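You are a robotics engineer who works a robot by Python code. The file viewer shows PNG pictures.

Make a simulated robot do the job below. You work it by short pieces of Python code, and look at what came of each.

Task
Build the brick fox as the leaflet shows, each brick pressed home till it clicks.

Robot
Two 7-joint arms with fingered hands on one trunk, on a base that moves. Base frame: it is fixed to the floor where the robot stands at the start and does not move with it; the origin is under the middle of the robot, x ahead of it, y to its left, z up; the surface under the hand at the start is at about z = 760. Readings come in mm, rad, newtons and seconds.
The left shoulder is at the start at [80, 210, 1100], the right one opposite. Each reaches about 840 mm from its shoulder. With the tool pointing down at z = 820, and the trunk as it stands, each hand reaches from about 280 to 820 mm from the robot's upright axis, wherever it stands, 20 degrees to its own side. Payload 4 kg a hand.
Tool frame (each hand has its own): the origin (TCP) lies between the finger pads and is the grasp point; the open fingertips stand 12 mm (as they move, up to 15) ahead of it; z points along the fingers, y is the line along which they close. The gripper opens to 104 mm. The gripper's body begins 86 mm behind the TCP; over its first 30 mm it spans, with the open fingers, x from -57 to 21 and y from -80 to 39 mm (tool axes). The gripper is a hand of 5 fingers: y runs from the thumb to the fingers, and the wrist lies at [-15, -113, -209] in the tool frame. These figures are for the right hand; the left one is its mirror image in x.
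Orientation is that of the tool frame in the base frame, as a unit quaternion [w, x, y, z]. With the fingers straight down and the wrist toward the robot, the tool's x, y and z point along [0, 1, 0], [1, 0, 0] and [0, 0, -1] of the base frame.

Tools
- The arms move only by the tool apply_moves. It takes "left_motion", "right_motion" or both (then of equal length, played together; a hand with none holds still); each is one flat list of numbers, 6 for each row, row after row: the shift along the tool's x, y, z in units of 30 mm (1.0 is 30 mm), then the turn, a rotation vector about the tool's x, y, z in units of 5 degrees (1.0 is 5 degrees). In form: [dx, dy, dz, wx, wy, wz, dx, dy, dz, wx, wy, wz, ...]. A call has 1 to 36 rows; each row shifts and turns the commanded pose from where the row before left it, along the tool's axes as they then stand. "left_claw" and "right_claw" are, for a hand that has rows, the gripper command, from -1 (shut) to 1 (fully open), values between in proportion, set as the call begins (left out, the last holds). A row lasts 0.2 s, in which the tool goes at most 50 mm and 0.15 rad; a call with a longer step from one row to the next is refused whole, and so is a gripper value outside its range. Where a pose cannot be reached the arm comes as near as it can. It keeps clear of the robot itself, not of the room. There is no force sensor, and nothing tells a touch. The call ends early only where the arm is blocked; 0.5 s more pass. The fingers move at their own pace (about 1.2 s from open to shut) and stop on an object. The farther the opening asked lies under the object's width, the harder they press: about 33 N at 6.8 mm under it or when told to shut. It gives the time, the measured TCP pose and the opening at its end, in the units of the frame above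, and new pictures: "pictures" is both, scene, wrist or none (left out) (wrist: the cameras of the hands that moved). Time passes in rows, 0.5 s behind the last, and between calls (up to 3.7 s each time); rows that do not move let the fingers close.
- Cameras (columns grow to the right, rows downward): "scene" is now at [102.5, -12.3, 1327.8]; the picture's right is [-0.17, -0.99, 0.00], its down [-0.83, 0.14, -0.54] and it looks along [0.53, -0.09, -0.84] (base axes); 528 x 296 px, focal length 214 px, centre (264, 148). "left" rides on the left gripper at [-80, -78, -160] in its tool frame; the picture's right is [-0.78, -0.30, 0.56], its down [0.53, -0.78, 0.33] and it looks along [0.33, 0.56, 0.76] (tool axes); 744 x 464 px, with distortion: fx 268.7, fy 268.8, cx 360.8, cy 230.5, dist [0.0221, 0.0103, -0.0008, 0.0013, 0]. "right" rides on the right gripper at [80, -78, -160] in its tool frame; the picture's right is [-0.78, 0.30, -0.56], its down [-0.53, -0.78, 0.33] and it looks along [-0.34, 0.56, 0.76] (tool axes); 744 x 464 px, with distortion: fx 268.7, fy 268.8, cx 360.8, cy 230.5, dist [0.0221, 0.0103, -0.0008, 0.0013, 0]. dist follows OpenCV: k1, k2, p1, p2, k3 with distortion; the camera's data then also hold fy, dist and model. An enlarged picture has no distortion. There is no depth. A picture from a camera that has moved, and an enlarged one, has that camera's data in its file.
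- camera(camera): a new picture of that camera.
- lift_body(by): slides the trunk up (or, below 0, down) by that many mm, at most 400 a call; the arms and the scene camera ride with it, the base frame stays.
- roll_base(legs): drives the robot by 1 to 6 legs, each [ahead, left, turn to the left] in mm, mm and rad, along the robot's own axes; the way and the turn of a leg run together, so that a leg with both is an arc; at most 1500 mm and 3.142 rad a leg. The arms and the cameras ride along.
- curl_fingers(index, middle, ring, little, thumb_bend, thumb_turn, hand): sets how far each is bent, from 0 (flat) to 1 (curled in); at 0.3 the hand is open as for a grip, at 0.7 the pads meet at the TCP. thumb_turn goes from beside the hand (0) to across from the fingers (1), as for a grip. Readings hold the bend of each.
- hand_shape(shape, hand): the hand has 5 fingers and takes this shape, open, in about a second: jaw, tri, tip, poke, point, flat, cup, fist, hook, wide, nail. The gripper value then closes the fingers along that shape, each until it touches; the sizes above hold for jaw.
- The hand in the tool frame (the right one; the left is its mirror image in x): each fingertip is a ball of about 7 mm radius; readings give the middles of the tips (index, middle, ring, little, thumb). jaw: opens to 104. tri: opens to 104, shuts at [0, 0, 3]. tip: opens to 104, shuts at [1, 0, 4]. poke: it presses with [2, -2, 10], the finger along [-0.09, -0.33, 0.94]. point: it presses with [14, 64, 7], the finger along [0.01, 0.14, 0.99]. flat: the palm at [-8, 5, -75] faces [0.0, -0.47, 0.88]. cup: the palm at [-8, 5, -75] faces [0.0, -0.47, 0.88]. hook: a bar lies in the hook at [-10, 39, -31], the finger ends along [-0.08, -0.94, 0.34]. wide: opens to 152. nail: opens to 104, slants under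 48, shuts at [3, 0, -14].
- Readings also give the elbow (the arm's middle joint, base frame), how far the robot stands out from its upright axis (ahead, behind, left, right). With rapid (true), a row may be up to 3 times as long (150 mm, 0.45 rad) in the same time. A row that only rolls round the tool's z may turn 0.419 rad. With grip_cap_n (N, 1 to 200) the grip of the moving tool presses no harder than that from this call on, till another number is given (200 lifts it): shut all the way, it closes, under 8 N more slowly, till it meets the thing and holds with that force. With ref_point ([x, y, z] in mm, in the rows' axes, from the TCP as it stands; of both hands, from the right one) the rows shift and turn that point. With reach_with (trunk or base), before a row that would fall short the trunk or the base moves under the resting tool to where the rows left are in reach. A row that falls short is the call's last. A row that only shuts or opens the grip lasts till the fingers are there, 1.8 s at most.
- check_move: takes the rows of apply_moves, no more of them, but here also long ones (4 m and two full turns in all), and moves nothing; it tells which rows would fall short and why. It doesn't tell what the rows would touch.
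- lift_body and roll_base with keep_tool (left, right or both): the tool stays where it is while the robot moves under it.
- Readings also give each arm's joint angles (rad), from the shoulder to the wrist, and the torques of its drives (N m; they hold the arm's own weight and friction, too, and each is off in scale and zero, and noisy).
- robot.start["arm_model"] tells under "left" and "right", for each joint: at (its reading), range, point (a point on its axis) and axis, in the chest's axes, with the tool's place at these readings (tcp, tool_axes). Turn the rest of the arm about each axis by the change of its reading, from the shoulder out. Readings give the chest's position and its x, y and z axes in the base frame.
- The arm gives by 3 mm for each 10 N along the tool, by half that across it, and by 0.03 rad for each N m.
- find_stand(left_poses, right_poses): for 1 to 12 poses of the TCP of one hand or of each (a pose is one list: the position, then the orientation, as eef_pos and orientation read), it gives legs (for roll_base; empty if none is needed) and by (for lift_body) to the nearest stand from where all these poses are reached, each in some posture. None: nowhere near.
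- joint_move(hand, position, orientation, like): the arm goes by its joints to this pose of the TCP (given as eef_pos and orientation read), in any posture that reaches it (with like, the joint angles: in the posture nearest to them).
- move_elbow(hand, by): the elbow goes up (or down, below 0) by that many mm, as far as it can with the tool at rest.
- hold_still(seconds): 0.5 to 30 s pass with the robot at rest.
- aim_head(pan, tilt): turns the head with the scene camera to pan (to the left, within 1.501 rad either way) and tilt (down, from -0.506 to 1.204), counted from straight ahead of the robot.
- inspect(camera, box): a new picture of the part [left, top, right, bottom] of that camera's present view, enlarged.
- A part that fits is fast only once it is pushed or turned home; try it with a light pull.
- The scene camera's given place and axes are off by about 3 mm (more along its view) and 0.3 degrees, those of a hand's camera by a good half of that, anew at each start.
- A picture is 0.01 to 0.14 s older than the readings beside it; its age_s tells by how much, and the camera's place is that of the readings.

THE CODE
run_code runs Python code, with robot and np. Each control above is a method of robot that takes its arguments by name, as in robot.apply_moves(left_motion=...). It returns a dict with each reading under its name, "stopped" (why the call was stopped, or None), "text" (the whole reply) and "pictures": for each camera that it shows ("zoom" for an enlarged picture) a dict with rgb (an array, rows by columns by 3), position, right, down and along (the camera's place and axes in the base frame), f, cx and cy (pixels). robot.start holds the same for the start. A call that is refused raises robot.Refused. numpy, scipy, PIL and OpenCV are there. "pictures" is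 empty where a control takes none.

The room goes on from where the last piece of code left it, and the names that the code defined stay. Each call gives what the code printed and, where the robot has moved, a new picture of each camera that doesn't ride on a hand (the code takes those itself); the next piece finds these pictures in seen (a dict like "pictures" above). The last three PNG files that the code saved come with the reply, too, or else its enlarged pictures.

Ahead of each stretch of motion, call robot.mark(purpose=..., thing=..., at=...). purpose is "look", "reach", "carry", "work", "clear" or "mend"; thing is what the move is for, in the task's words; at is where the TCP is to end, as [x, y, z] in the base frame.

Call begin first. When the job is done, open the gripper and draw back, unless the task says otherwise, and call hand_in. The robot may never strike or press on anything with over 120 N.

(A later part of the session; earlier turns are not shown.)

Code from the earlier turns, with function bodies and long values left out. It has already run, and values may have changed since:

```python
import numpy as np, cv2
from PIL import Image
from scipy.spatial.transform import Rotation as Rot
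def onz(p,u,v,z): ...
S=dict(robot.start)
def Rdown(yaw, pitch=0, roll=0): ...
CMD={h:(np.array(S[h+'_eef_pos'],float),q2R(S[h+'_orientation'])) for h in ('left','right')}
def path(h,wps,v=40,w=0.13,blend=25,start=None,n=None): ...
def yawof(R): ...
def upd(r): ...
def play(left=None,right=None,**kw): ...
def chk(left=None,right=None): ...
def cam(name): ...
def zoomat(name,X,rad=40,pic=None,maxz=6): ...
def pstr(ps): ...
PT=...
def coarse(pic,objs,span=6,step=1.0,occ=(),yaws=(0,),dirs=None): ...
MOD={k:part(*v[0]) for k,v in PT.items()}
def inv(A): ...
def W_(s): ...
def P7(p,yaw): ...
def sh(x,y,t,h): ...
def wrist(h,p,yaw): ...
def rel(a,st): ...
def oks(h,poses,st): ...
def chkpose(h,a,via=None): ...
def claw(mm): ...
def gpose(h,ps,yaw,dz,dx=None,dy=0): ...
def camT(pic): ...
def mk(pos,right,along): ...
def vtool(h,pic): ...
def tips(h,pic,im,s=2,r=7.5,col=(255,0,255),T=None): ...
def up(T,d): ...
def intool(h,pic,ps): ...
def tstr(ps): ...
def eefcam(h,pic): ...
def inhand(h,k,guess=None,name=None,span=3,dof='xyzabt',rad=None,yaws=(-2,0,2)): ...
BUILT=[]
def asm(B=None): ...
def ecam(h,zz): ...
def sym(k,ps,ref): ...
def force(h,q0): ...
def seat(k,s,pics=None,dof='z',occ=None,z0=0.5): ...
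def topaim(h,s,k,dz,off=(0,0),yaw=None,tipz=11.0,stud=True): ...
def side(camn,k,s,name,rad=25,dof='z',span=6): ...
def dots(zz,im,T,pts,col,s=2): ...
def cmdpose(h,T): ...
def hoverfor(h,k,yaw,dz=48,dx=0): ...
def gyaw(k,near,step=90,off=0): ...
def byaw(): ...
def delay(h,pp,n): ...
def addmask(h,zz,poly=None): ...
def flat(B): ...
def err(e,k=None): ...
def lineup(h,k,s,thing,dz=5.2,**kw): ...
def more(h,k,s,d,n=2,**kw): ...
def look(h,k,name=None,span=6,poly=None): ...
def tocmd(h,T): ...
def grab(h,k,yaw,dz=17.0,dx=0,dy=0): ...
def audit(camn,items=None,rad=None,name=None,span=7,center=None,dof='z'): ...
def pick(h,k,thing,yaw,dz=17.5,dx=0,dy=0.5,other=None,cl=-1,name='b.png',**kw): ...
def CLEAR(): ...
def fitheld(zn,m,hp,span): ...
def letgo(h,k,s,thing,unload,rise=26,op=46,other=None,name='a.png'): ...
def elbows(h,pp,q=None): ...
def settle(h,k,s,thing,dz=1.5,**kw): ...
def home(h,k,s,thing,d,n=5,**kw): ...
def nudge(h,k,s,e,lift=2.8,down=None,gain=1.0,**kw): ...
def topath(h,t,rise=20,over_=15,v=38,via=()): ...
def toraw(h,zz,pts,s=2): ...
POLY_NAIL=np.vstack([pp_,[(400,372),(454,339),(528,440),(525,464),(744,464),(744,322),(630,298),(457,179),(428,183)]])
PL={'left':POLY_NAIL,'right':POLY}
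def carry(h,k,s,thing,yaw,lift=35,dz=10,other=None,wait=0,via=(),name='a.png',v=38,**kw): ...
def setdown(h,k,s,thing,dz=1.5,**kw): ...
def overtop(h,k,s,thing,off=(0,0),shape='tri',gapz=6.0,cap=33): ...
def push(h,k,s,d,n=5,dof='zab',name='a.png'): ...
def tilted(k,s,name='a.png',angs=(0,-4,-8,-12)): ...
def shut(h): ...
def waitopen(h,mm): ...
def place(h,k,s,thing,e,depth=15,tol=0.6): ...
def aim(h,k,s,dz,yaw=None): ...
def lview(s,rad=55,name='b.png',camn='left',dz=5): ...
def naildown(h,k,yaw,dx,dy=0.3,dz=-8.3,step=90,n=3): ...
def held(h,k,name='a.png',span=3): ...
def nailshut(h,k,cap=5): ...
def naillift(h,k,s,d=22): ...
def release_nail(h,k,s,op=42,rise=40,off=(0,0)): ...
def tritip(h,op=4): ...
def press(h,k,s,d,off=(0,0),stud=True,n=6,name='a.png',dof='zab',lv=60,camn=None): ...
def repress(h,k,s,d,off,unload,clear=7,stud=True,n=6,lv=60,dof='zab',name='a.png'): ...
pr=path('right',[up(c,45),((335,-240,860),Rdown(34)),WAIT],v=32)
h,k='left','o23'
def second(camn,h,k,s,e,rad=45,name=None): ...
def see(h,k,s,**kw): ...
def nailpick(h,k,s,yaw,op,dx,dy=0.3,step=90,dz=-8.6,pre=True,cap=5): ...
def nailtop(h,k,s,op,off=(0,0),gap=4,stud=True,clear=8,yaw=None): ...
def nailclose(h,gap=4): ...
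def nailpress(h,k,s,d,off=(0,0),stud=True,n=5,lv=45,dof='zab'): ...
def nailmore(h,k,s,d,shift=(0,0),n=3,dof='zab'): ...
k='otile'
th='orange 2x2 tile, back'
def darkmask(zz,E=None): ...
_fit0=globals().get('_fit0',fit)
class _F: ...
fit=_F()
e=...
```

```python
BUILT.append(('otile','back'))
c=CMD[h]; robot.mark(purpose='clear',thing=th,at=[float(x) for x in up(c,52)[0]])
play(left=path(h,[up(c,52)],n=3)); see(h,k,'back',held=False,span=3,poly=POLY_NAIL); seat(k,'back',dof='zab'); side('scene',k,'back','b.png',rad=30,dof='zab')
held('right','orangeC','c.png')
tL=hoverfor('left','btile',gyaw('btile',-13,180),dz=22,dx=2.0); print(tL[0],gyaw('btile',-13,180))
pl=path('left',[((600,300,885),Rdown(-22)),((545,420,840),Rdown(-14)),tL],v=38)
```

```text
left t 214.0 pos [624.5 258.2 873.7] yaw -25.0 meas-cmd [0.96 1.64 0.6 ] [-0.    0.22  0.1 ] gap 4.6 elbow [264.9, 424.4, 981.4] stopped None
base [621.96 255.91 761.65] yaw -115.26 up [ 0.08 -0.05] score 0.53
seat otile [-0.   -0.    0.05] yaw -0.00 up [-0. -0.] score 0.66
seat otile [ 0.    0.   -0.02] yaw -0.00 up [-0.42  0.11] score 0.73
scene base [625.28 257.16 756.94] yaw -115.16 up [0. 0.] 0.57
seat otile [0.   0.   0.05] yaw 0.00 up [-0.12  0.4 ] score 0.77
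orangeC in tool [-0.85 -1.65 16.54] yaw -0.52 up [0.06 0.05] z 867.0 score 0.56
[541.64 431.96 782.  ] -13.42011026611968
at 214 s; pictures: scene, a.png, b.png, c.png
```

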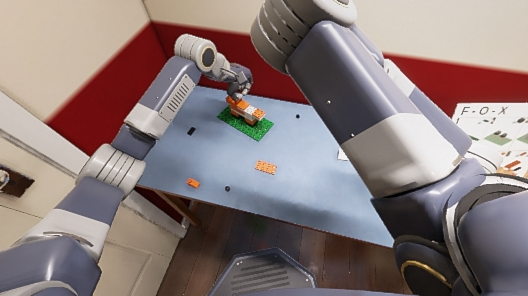

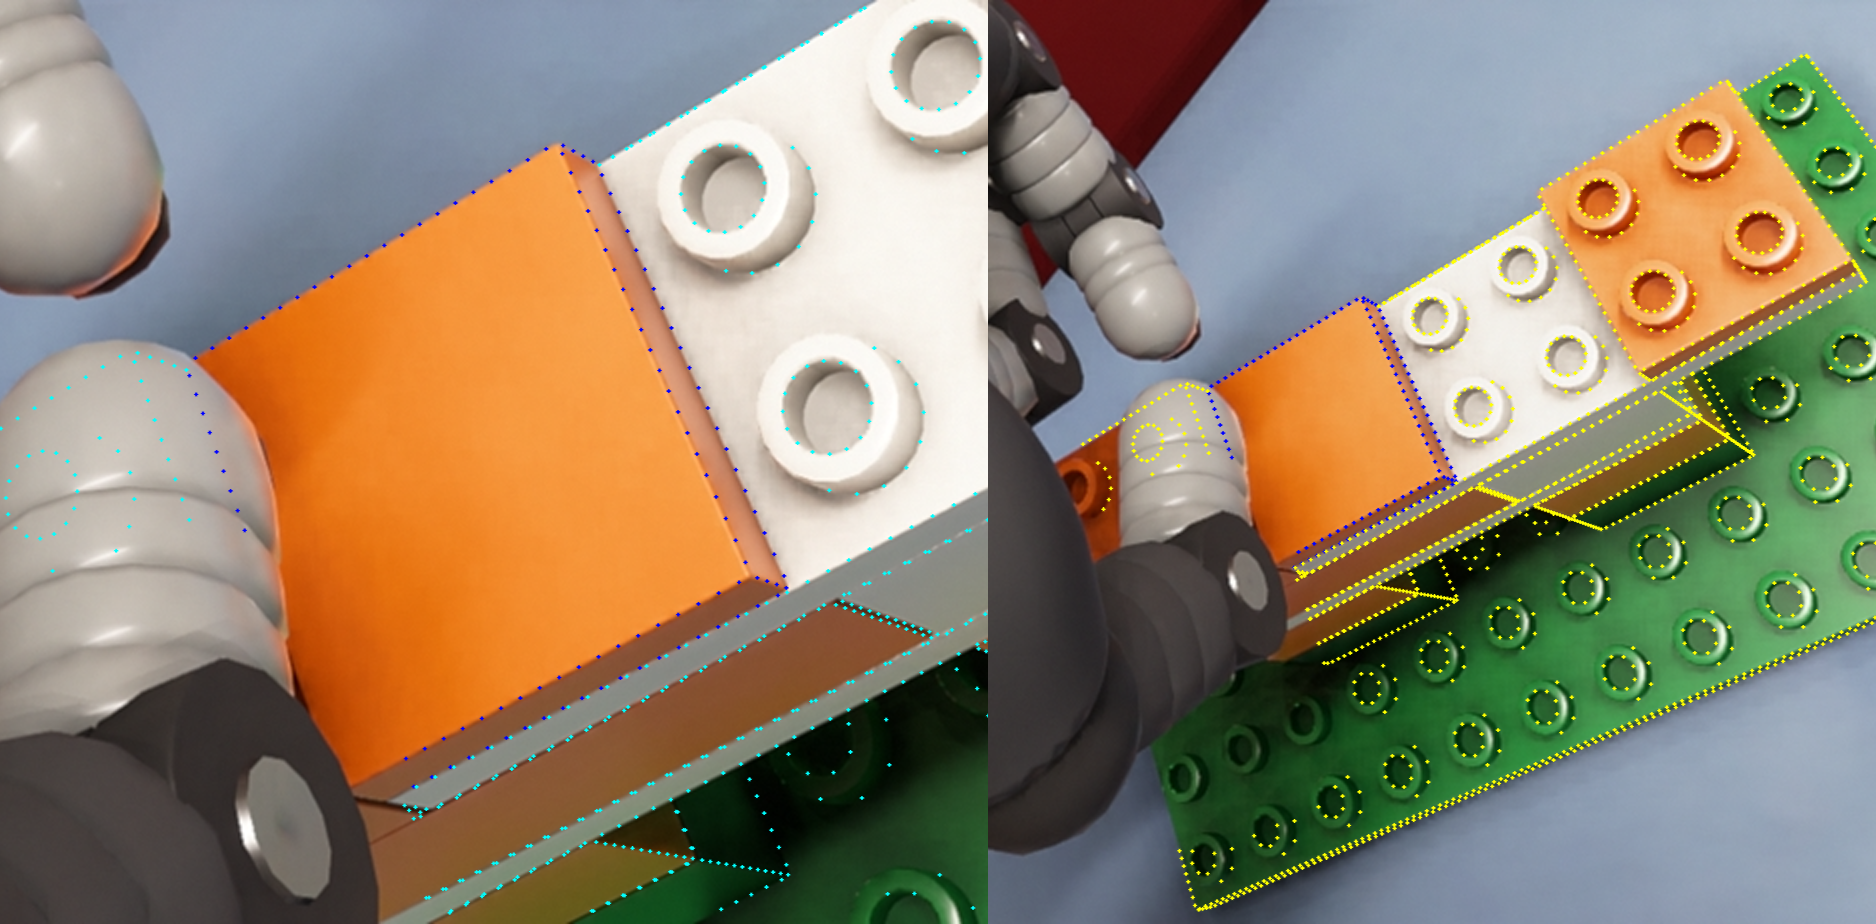

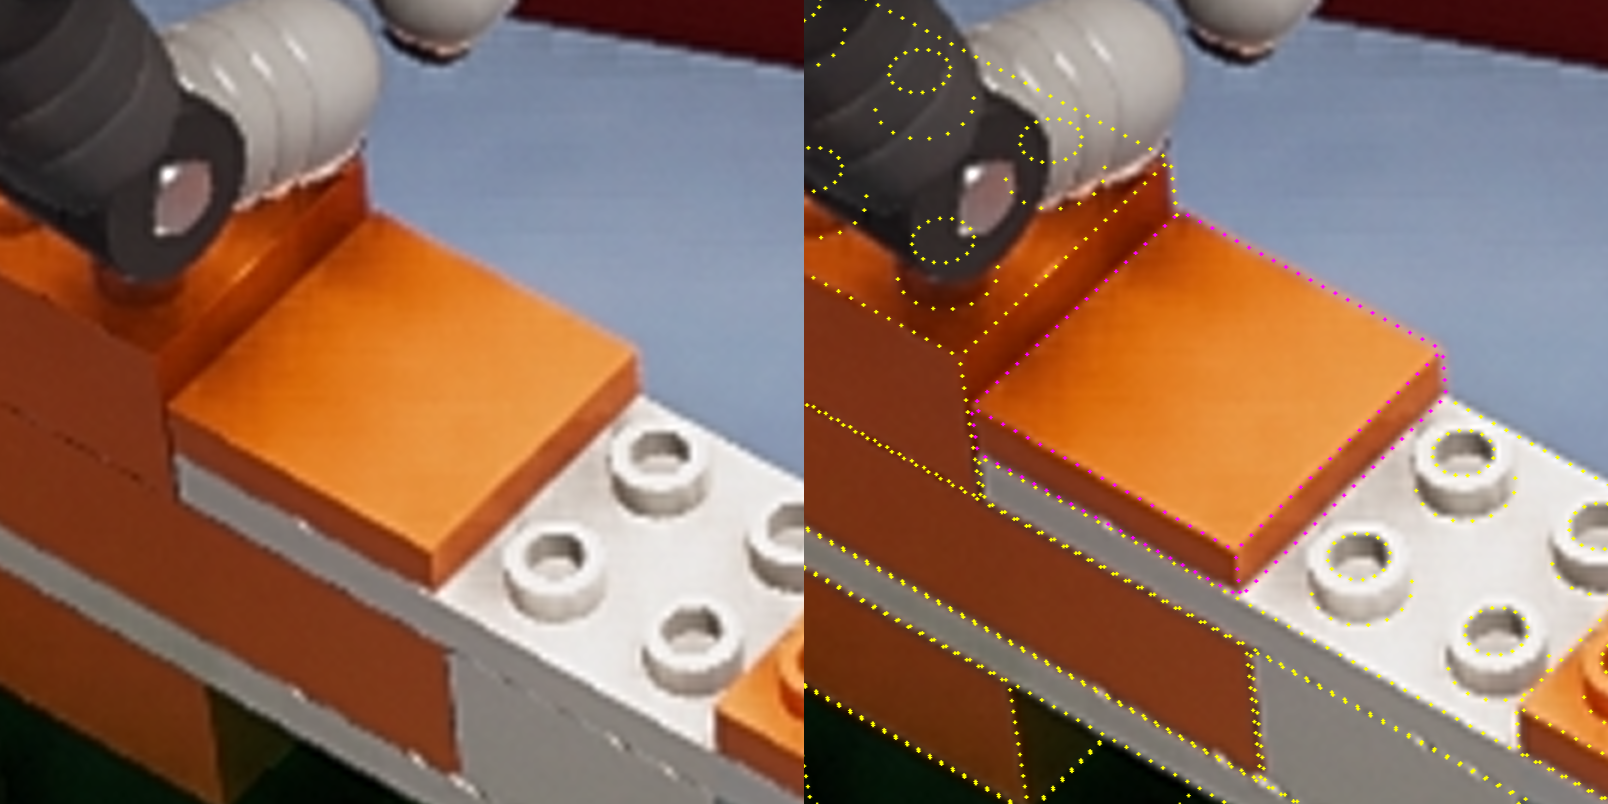

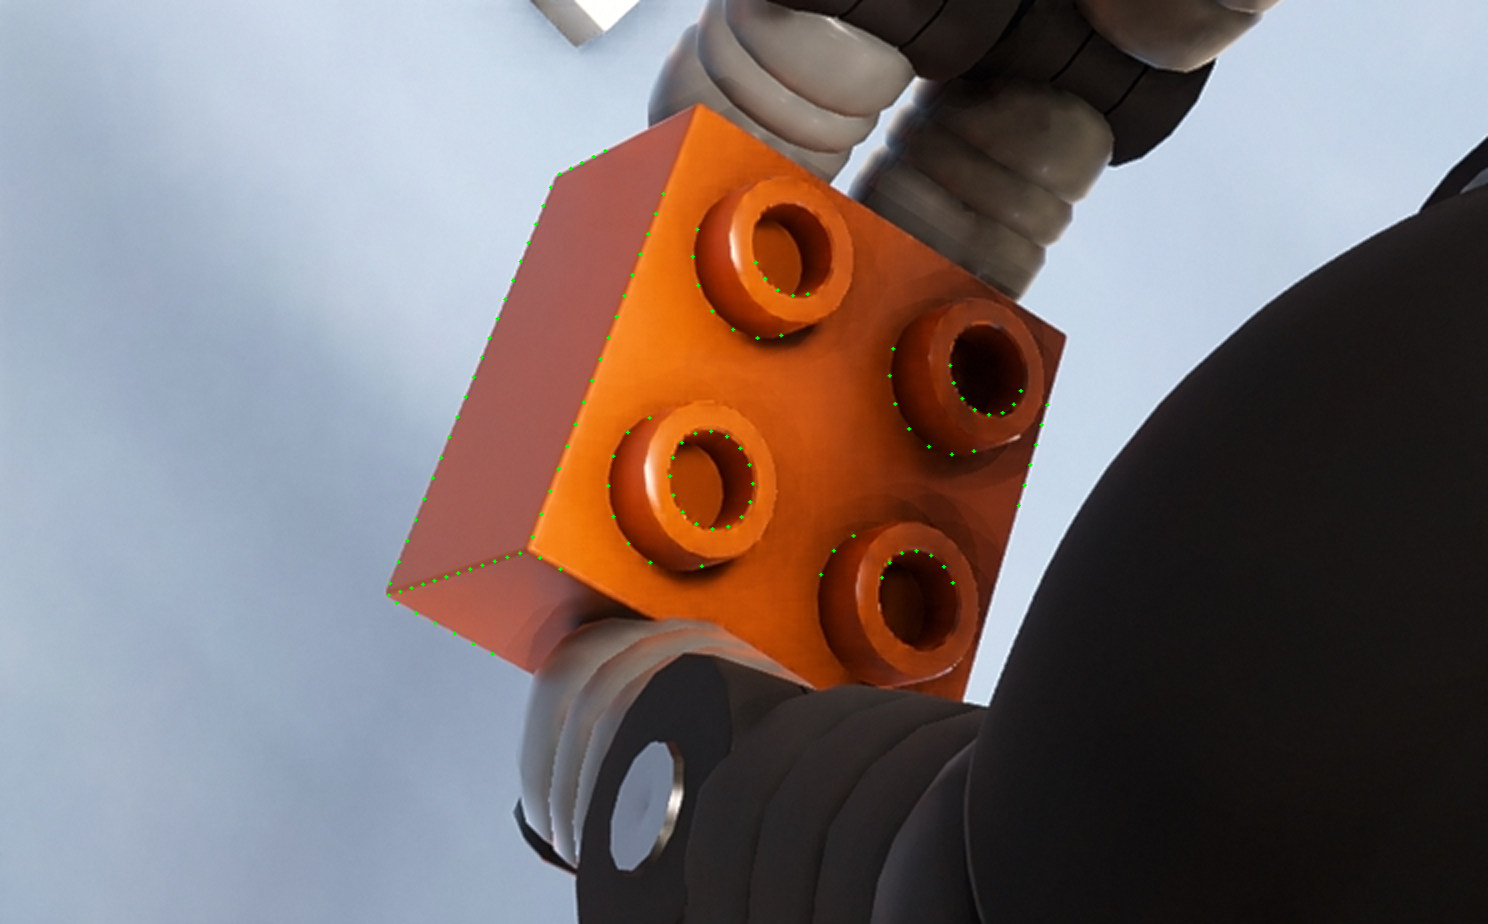

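```python
h,k='right','orangeC'; th='orange 2x2 brick, head'; OFF=np.zeros(3)
e=carry(h,k,'head',th,byaw()+90,lift=5,dz=14,other={'left':pl},wait=3,left_claw=claw(42)); print(S['right_joint angles']); look('left','btile',name='b.png',poly=POLY_NAIL);
```

```text
every row is in reach
left fingertips at the last pose, as now bent (base frame): [[551.0, 426.0, 795.0], [541.0, 441.0, 830.0], [542.0, 458.0, 838.0], [543.0, 469.0, 844.0], [532.0, 432.0, 797.0]]
right fingertips at the last pose, as now bent (base frame): [[631.0, 225.0, 867.0], [624.0, 211.0, 867.0], [596.0, 205.0, 936.0], [589.0, 196.0, 942.0], [591.0, 237.0, 868.0]]
left t 219.4 pos [543.4 431.5 782.4] yaw -13.6 meas-cmd [ 1.76 -0.46  0.4 ] [ 0.02  0.16 -0.23] gap 41.8 elbow [144.3, 469.8, 908.9] stopped None
right t 219.4 pos [612.5 226.4 870.7] yaw -25.8 meas-cmd [1.52 0.49 0.22] [0.17 0.02 0.06] gap 23.3 elbow [205.7, 195.0, 1075.2] stopped None
base [625.06 254.98 760.98] yaw -115.24 up [-0.2  -0.06] score 0.55
orangeC in tool [-0.6  -1.67 16.75] yaw -1.44 up [-0.2   0.49] score 0.50
orangeC rel. to slot [-0.5  -0.63 16.25] yaw 0.85 up [0.28 0.78]
[-1.073, 1.375, 1.473, 1.166, -1.806, -1.108, 0.826]
left btile [541.5  428.1  760.93] yaw -14.37 up [0. 0.] moved 1.9 score 0.72
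at 219 s; pictures: scene, a.png, b.png
```

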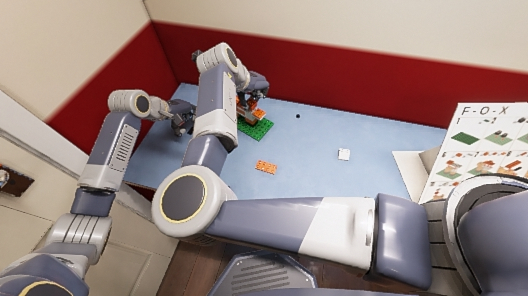

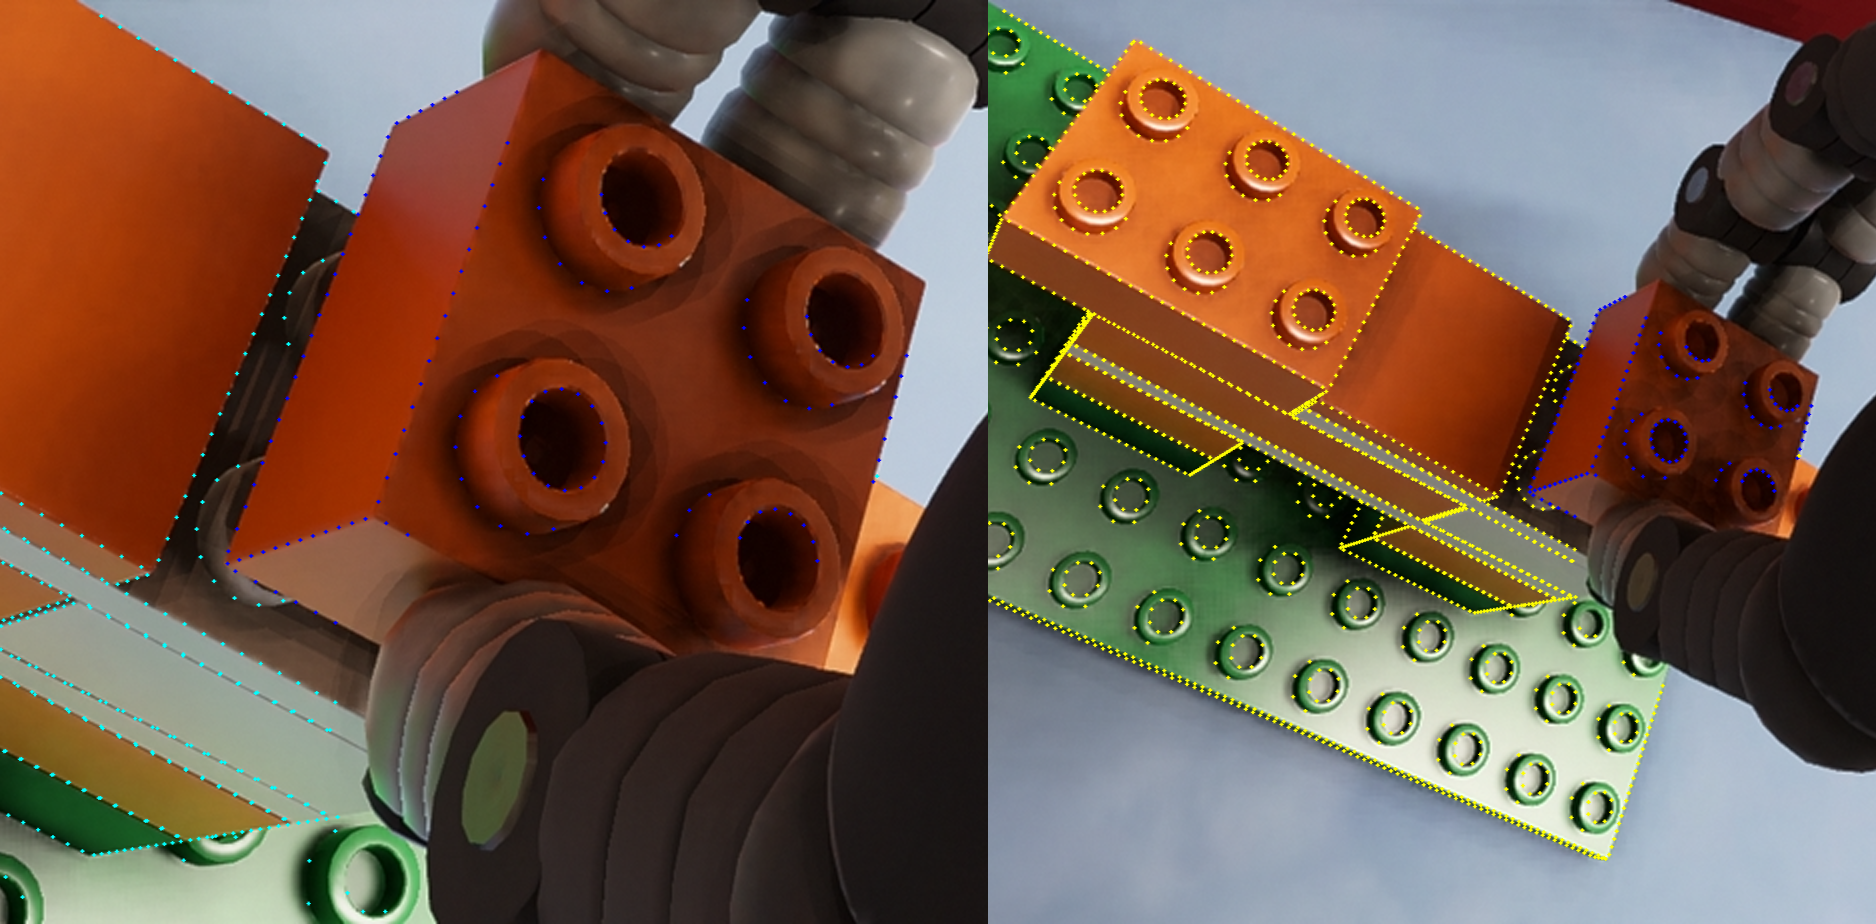

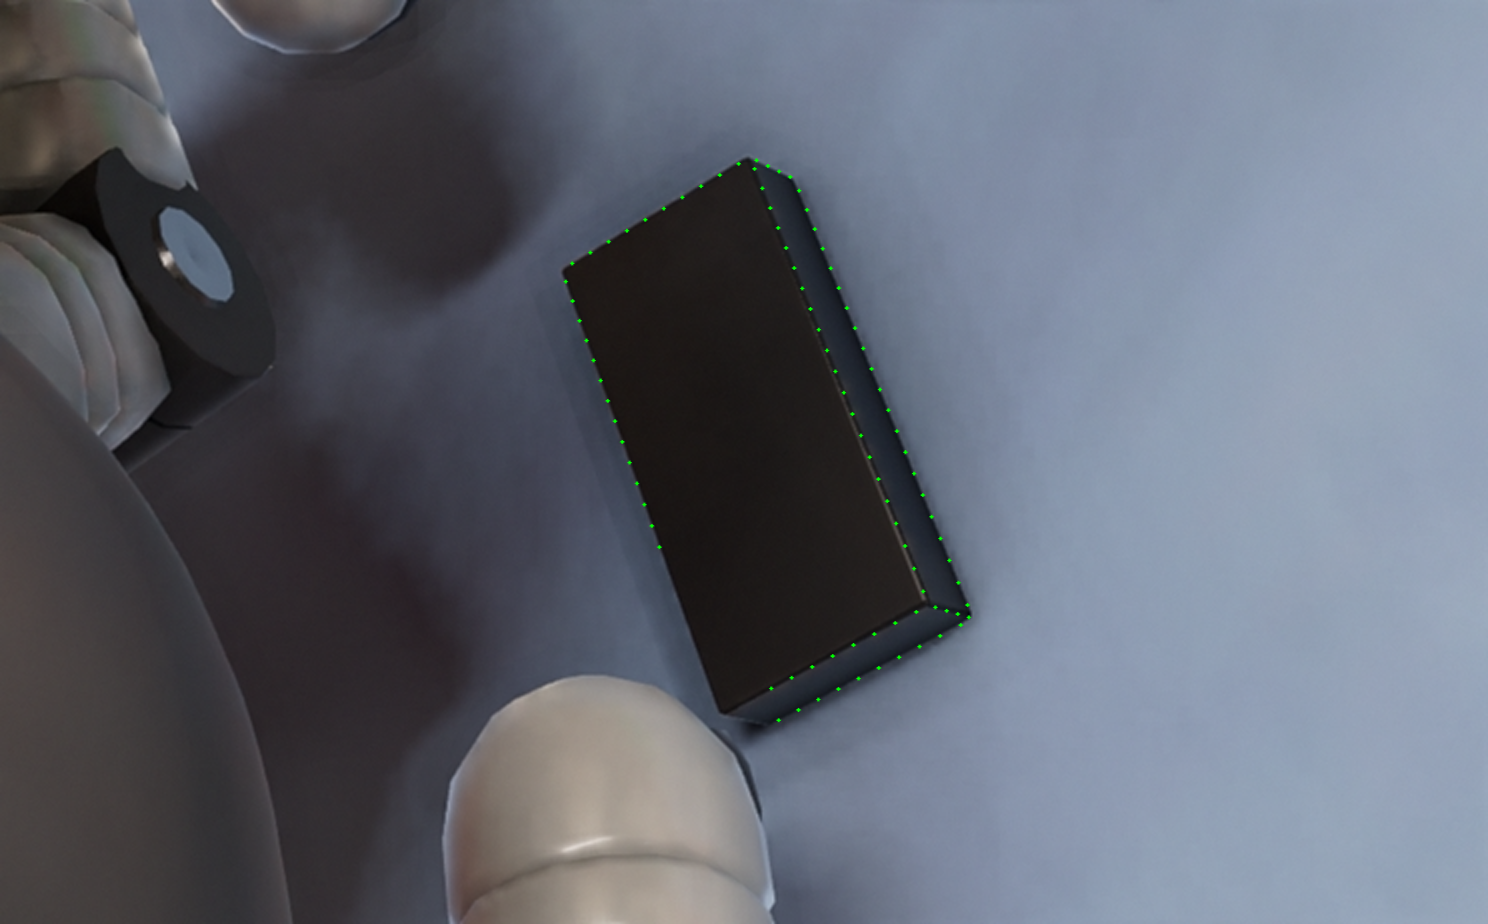

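```python
e=lineup(h,k,'head',th,dz=8.0)
if err(e,k)<2 and see.hs>0.35:
    e=setdown(h,k,'head',th,dz=1.8)
print(err(e,k))
```

```text
right t 220.1 pos [611.  225.9 863.4] yaw -26.7 meas-cmd [-0.19  0.56  1.15] [0.14 0.07 0.09] gap 23.3 elbow [205.2, 198.2, 1068.2] stopped None
base [623.78 255.18 761.09] yaw -115.26 up [-0.15  0.06] score 0.57
orangeC in tool [-0.57 -1.68 16.71] yaw -1.48 up [-0.16  0.48] score 0.51
orangeC rel. to slot [ 0.48 -0.34  8.8 ] yaw 0.08 up [0.04 0.04]
right t 220.9 pos [611.1 225.9 858. ] yaw -27.1 meas-cmd [-0.62  0.26  2.75] [ 0.1   0.03 -0.24] gap 23.3 elbow [205.0, 195.4, 1063.5] stopped None
force (array([0.81, 0.23, 2.97]), np.float64(3.5))
base [623.91 254.86 760.67] yaw -115.17 up [-0.14  0.05] score 0.55
orangeC in tool [-0.6  -1.57 16.39] yaw -0.53 up [1.73 0.09] score 0.46
orangeC rel. to slot [ 0.24 -0.46  4.14] yaw -1.38 up [-1.93 -0.41]
0.703303067127107
at 221 s; pictures: scene, a.png
```

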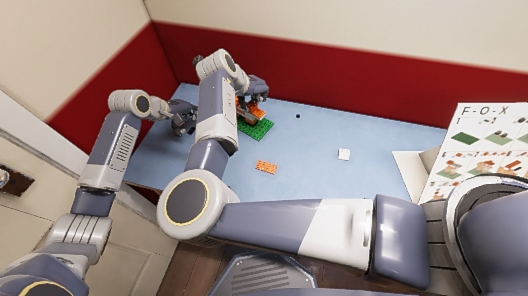

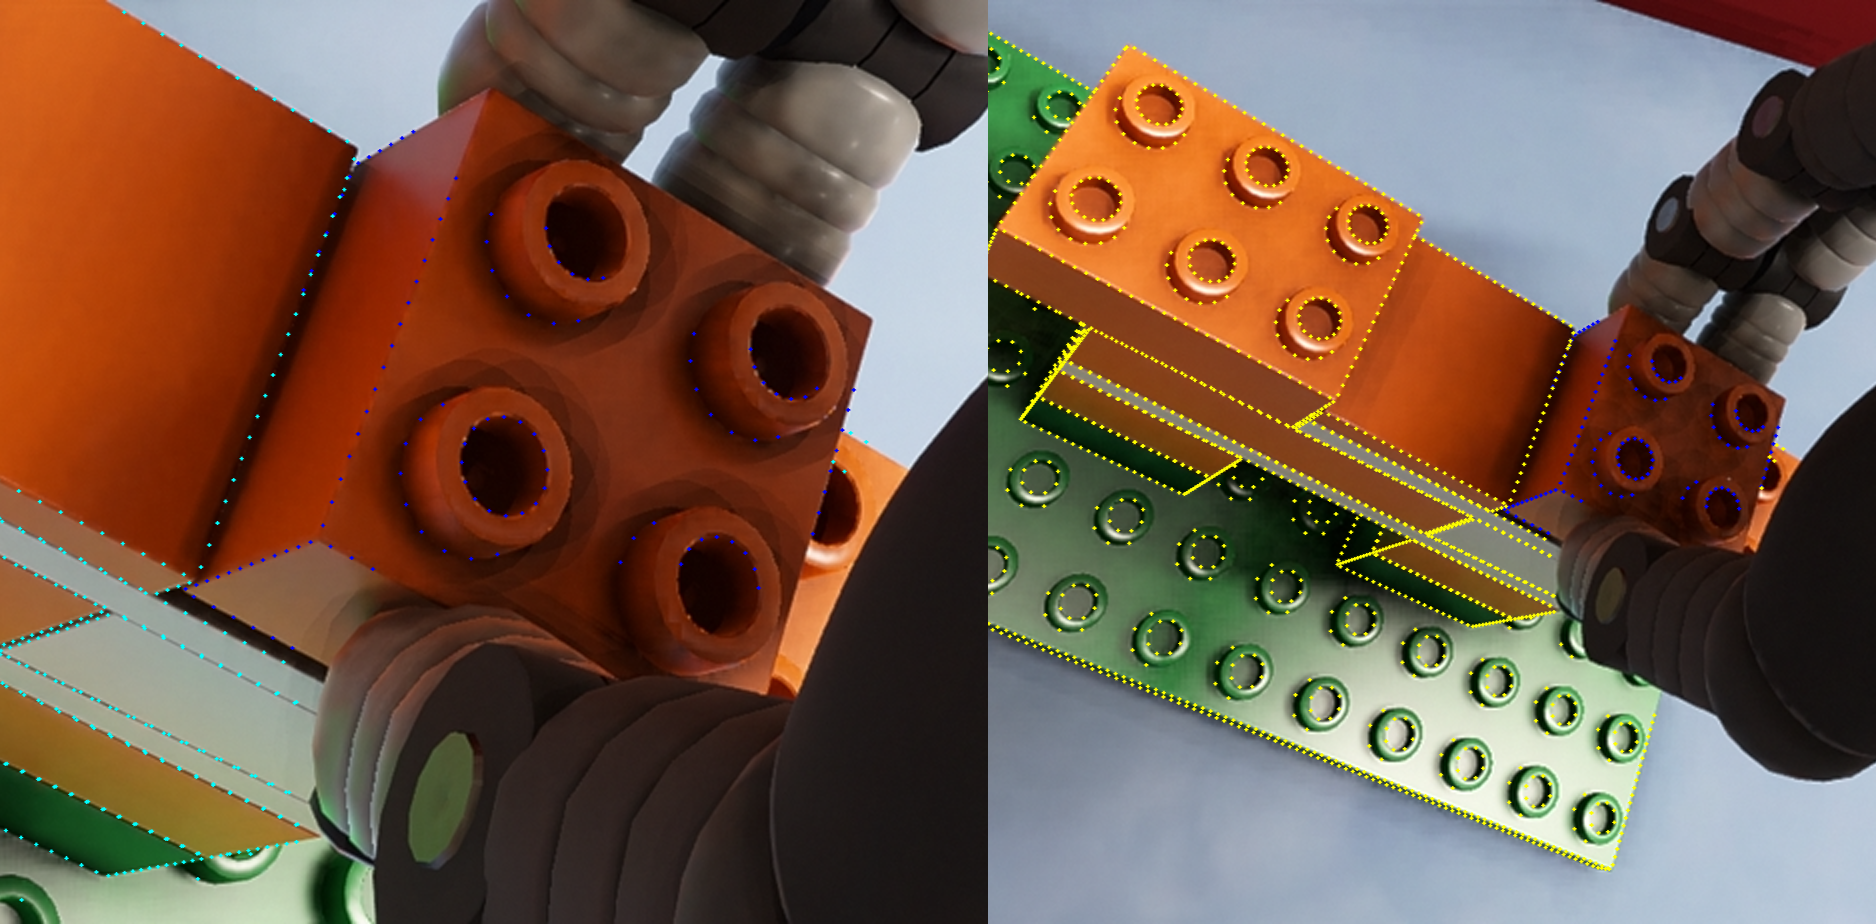

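```python
e=nudge(h,k,'head',e,lift=1.8,down=3.0); print(err(e,k))
if err(e,k)<=0.6 and e[0][2]<4.3 and see.hs>0.3: e=home(h,k,'head',th,15)
lview('head',50,camn='scene');
```

```text
right t 222.0 pos [612.9 225.  856.2] yaw -25.7 meas-cmd [ 0.66 -0.69  2.14] [-0.   -0.03 -0.29] gap 23.3 elbow [204.5, 195.9, 1062.8] stopped None
force (array([ 0.24, -0.63,  3.17]), np.float64(3.3))
base [625.4  254.45 759.85] yaw -115.22 up [-0.11 -0.07] score 0.56
orangeC in tool [-0.33 -1.62 16.35] yaw -0.31 up [0.56 0.52] score 0.49
orangeC rel. to slot [ 0.19 -0.06  3.25] yaw -0.22 up [-0.91 -0.21]
0.23077779094924666
right t 223.0 pos [612.9 225.5 851.1] yaw -25.7 meas-cmd [ 0.66 -0.19 12.04] [ 0.05 -0.54 -0.23] gap 24.8 elbow [206.4, 194.9, 1060.8] stopped None
force (array([-3.33, -1.27, 22.13]), np.float64(19.7))
base [624.86 254.82 759.51] yaw -115.22 up [-0.08  0.02] score 0.56
orangeC in tool [-0.28 -2.44 14.52] yaw -0.19 up [-0.27  1.46] score 0.49
orangeC rel. to slot [-0.14 -0.35  0.23] yaw -0.26 up [0.29 0.3 ]
seat orangeC [-0.    0.    0.03] yaw -0.00 up [ 0. -0.] score 0.37
at 223 s; pictures: scene, a.png, b.png
```

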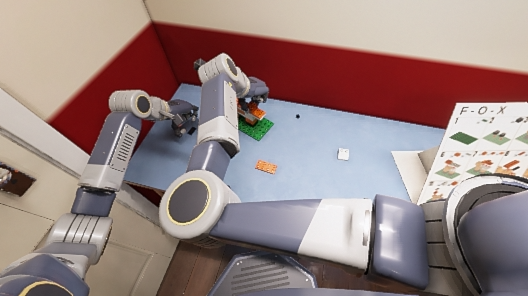

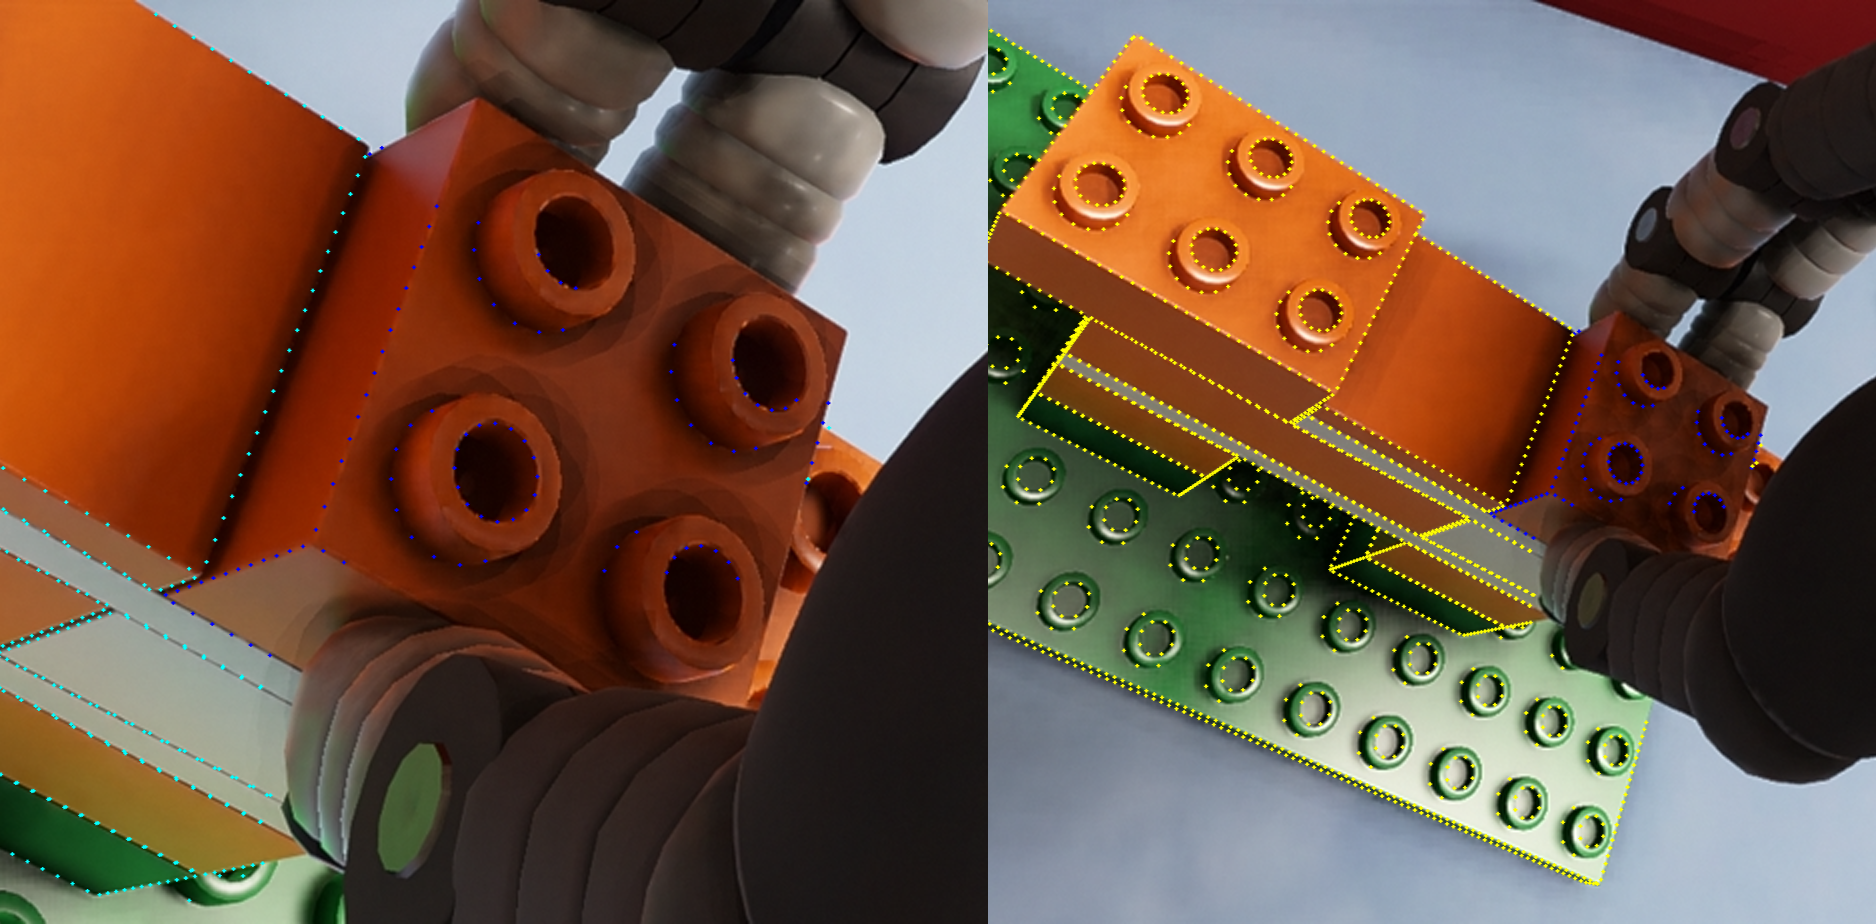

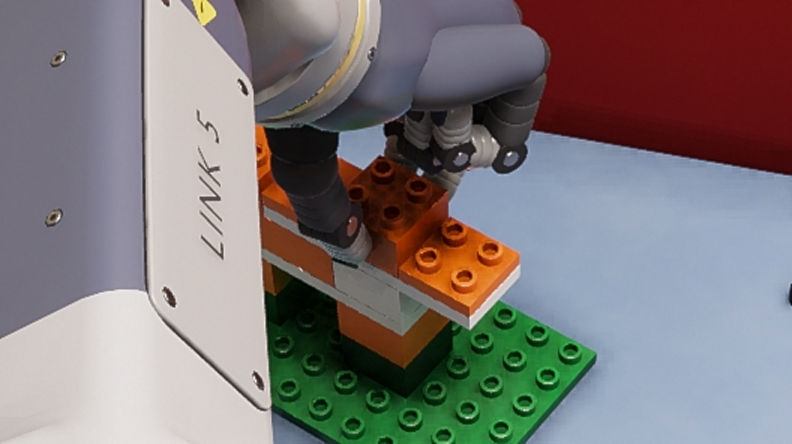

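```python
BUILT.append(('orangeC','head'))
e=letgo(h,k,'head',th,11,rise=32,op=46); seat(k,'head',dof='zab')
for y in (-10,-25):
    pp=path('left',[((560,330,880),Rdown(-20)),((660,90,880),Rdown(y)),((673.5,66,800),Rdown(y)),((673.5,66,751),Rdown(y))],v=46); print(y); chk(left=pp)
c=CMD['right']; tS=hoverfor('right','slopeB',gyaw('slopeB',-127,180,90),dz=50,dx=4); print(tS[0],yawof(tS[1]))
for n_,w in {'a':[((560,100,905),Rdown(-35)),((430,-150,900),Rdown(-70)),((330,-330,870),Rdown(-105)),((325,-480,850),Rdown(-125)),tS]}.items():
    pp=path('right',w,v=44); print(n_,len(pp)); chk(right=pp); el,q=elbows('right',pp); print(np.round(el[::3]).tolist(),np.round(q,2))
```

```text
right t 223.8 pos [612.9 226.2 853.2] yaw -25.8 meas-cmd [0.66 0.51 3.14] [ 0.03  0.13 -0.39] gap 24.8 elbow [208.0, 197.7, 1061.7] stopped None
right t 225.9 pos [610.8 224.7 882.2] yaw -25.7 meas-cmd [-1.44 -0.99  0.14] [-0.13  0.17 -0.29] gap 46.0 elbow [206.5, 200.1, 1079.5] stopped None
base [624.38 254.52 759.83] yaw -115.24 up [-0.1   0.05] score 0.53
seat orangeC [-0.   -0.   -0.03] yaw 0.00 up [ 0. -0.] score 0.49
seat orangeC [-0.   -0.   -0.13] yaw -0.00 up [0.19 0.09] score 0.52
-10
left hand would fall short: row 5, 6, 7, 8, 9, 10 (row 5: the arm would meet the other arm; short by 16.0 mm and 0.017 rad; the last pose is in reach with the trunk moved by -350.0 mm; with reach_with the robot looks for a place from which the rows are in reach)
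left fingertips at the last pose, as now bent (base frame): [[702.0, 60.0, 765.0], [672.0, 75.0, 799.0], [672.0, 92.0, 807.0], [673.0, 103.0, 814.0], [645.0, 69.0, 767.0]]
-25
left hand would fall short: row 5, 6, 7, 8, 9, 10 (row 5: the arm would meet the other arm; short by 11.0 mm and 0.0 rad; the last pose is in reach with the trunk moved by -350.0 mm; with reach_with the robot looks for a place from which the rows are in reach)
left fingertips at the last pose, as now bent (base frame): [[699.0, 53.0, 765.0], [674.0, 75.0, 799.0], [679.0, 91.0, 807.0], [682.0, 102.0, 814.0], [647.0, 76.0, 767.0]]
[ 339.68 -516.15  810.  ] -127.17170287091803
a 21
every row is in reach
right fingertips at the last pose, as now bent (base frame): [[326.0, -544.0, 805.0], [313.0, -534.0, 805.0], [322.0, -495.0, 864.0], [314.0, -487.0, 871.0], [357.0, -491.0, 806.0]]
[[198.0, 203.0, 1079.0], [161.0, 204.0, 1089.0], [153.0, 203.0, 1085.0], [198.0, 204.0, 1085.0], [318.0, 168.0, 1069.0], [434.0, 46.0, 1047.0], [466.0, -88.0, 1038.0]] [ 0.53  1.19  1.59  1.53 -1.54 -0.98  0.62]
at 226 s; pictures: scene, a.png
```

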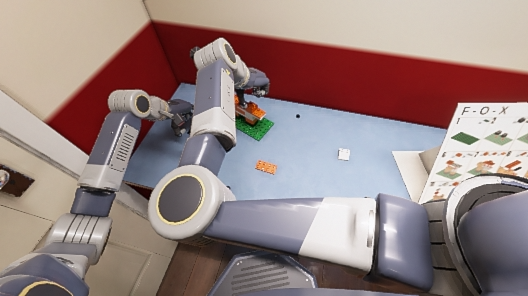

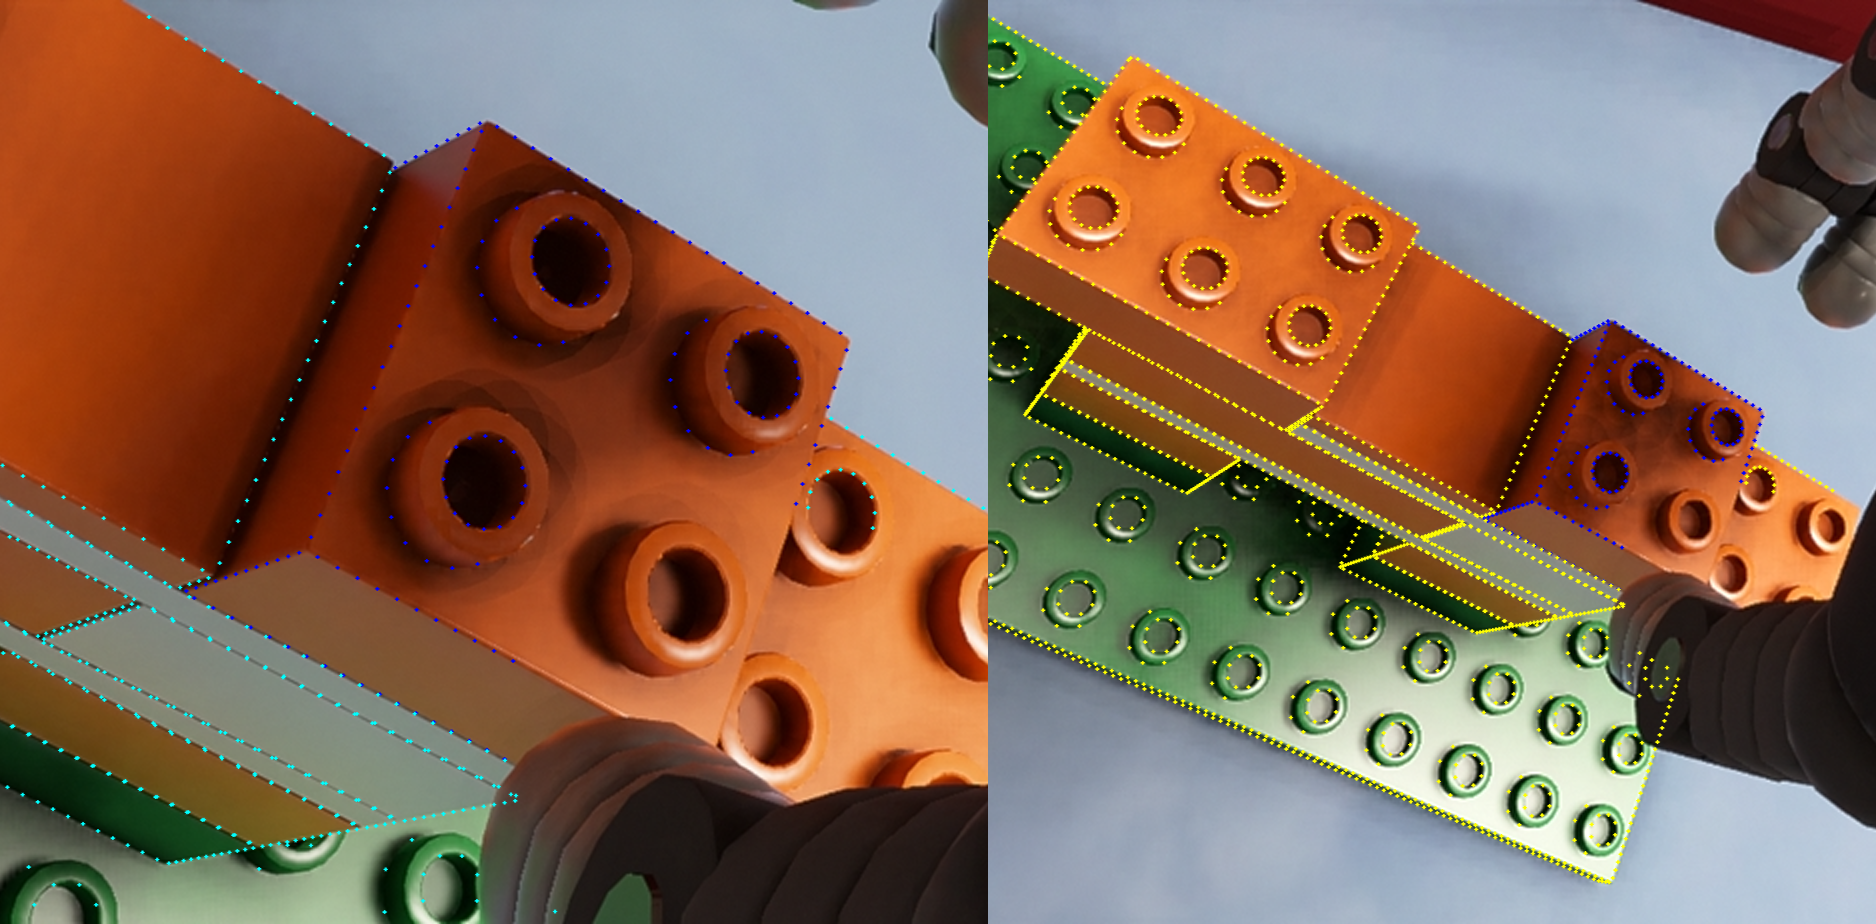

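```python
def qof(R):
    x,y,z,w=Rot.from_matrix(R).as_quat(); return [float(w),float(x),float(y),float(z)]
for y in (0,-10,-20,-30):
    r=robot.find_stand(left_poses=[[673.5,67,751.]+qof(Rdown(y))]); print(y,r['text'])
# the scene camera's view of the parts still on the table
for kk in ('eyeB','eyeA','oplate24','slopeA','wslope'):
    pp=cam('scene'); zz=zoomat('scene',PT[kk][1][0],30,pp); m=MOD[kk]; o=coarse(zz,[(m,PT[kk][1])],5,0.5); o=fit(zz,o,'xy' if m['kind']=='round' else 'xyt',rngs=(4,3,2),verbose=False); print(kk,pstr(o[0][1]),'%.2f'%fit.score)
```

```text
0 legs: [[75.0, -75.0, 0.0]]
by: -100.0
-10 legs: [[75.0, -75.0, 0.0]]
by: -100.0
-20 legs: [[75.0, -75.0, 0.0]]
by: -100.0
-30 legs: [[150.0, -75.0, 0.0]]
by: 0.0
eyeB [674.57  69.31 760.  ] yaw 0.00 up [0. 0.] 0.42
eyeA [355.85 248.35 760.  ] yaw 0.00 up [0. 0.] 0.28
oplate24 [446.64 148.39 760.  ] yaw 80.49 up [0. 0.] 0.67
slopeA [358.02 345.82 760.  ] yaw -100.04 up [0. 0.] 0.09
wslope [532.22 -90.19 760.  ] yaw 179.78 up [0. 0.] 0.66
at 226 s; pictures: scene, 945_zoom.png, 947_zoom.png, 949_zoom.png
```

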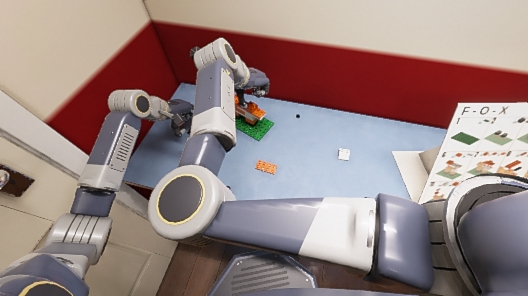

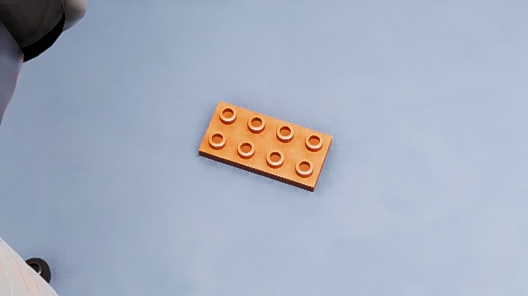

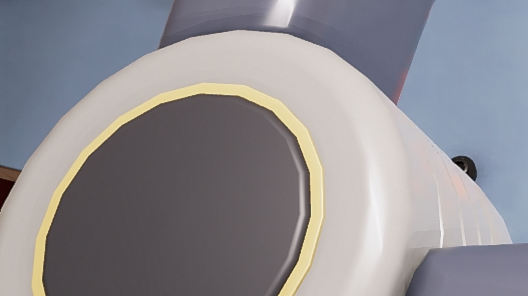

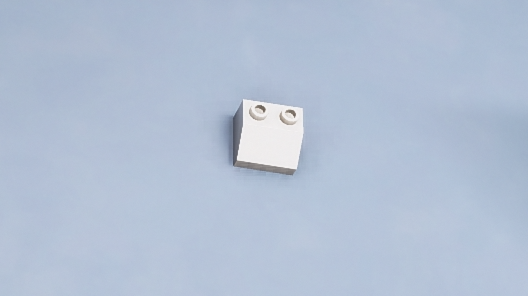

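```python
pp=cam('scene'); im=pp['rgb'].astype(int)
pts=[]
for u in range(275,440,15):
    col=im[70:150,u]; v=70+np.argmax((col[:,2]>120)&(col[:,2]>col[:,0])); pts.append(onz(pp,[u,v],760) if True else None)
print(np.round(np.array(pts).reshape(-1,3)))
c=CMD['right']; tE=hoverfor('right','eyeB',20,dz=50,dx=-2.5)
pr=path('right',[((622,190,892),Rdown(-15)),((665,85,875),Rdown(15)),tE],v=36); chk(right=pr); el,q=elbows('right',pr); print(np.round(el[::2]).tolist(),np.round(q,2))
```

```text
Traceback (most recent call last):
  File "code136", line 5, in <module>
    col=im[70:150,u]; v=70+np.argmax((col[:,2]>120)&(col[:,2]>col[:,0])); pts.append(onz(pp,[u,v],760) if True else None)
                                                                                     ~~~^^^^^^^^^^^^^^
TypeError: onz() missing 1 required positional argument: 'z'
at 226 s; pictures: none, as the robot has not moved
```

```python
pts=[]
for u in range(275,440,15):
    col=im[70:150,u]; v=70+np.argmax((col[:,2]>120)&(col[:,2]>col[:,0])); pts.append(onz(pp,u,v,760))
print(np.round(np.array(pts).reshape(-1,3)))
c=CMD['right']; tE=hoverfor('right','eyeB',20,dz=50,dx=-2.5)
pr=path('right',[((622,190,892),Rdown(-15)),((665,85,875),Rdown(15)),tE],v=36); chk(right=pr); el,q=elbows('right',pr); print(np.round(el[::2]).tolist(),np.round(q,2))
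```

```text
[[ 746.  166.  760.]
 [ 745.  107.  760.]
 [ 740.   48.  760.]
 [ 739.   -9.  760.]
 [ 734.  -65.  760.]
 [ 729. -121.  760.]
 [ 728. -175.  760.]
 [ 723. -229.  760.]
 [ 718. -281.  760.]
 [ 718. -333.  760.]
 [ 713. -383.  760.]]
every row is in reach
right fingertips at the last pose, as now bent (base frame): [[699.0, 82.0, 806.0], [705.0, 66.0, 806.0], [675.0, 38.0, 865.0], [678.0, 27.0, 872.0], [644.0, 53.0, 807.0]]
[[205.0, 203.0, 1082.0], [219.0, 204.0, 1102.0], [260.0, 197.0, 1106.0], [304.0, 179.0, 1090.0], [320.0, 166.0, 1066.0]] [-0.66  1.33  1.72  1.46 -0.79 -1.01 -1.04]
at 226 s; pictures: scene
```

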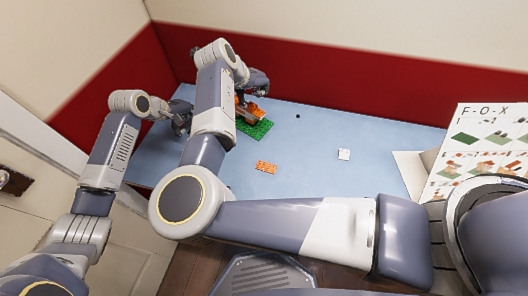

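```python
th='black round 1x1 plate, eye'
tE=hoverfor('right','eyeB',-5,dz=22,dx=-3.0)
robot.mark(purpose='reach',thing=th,at=[float(x) for x in up(tE,-30)[0]])
upd(robot.hand_shape(shape='nail',hand='right')); PL['right']=POLY_NAIL; print(S['right_fingertips'])
pr=path('right',[((618,170,885),Rdown(-20)),((650,85,865),Rdown(-8)),((670,66,825),Rdown(-5)),tE],v=30); r=chk(right=pr); print(len(pr))
if 'short' not in r['text']:
    play(right=pr,right_claw=claw(26),grip_cap_n=200); print(S['right_fingertips']); print(waitopen('right',26)); look('right','eyeB',name='a.png',poly=POLY_NAIL); Image.fromarray(cam('right')['rgb']).save('b.png')
```

```text
[[0.1, 58.1, 2.2], [-8.8, -3.8, -45.3], [-25.5, -6.4, -54.9], [-36.3, -8.6, -61.6], [-0.3, -58.8, 1.5]]
every row is in reach
right fingertips at the last pose, as now bent (base frame): [[730.0, 58.0, 780.0], [669.0, 55.0, 829.0], [663.0, 39.0, 837.0], [661.0, 28.0, 844.0], [613.0, 69.0, 780.0]]
10
right t 229.9 pos [673.1  64.3 782.8] yaw -5.1 meas-cmd [-0.18  1.36  0.8 ] [ 0.16 -0.01 -0.11] gap 26.6 elbow [292.2, 178.0, 1061.9] stopped None
[[2.0, 19.9, -14.8], [-8.0, -4.1, -47.2], [-25.1, -6.7, -56.1], [-36.8, -7.6, -61.8], [2.5, -21.7, -15.4]]
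True
right eyeB [675.94  67.49 760.62] yaw 0.00 up [0. 0.] moved 2.9 score 0.48
at 230 s; pictures: scene, a.png, b.png
```

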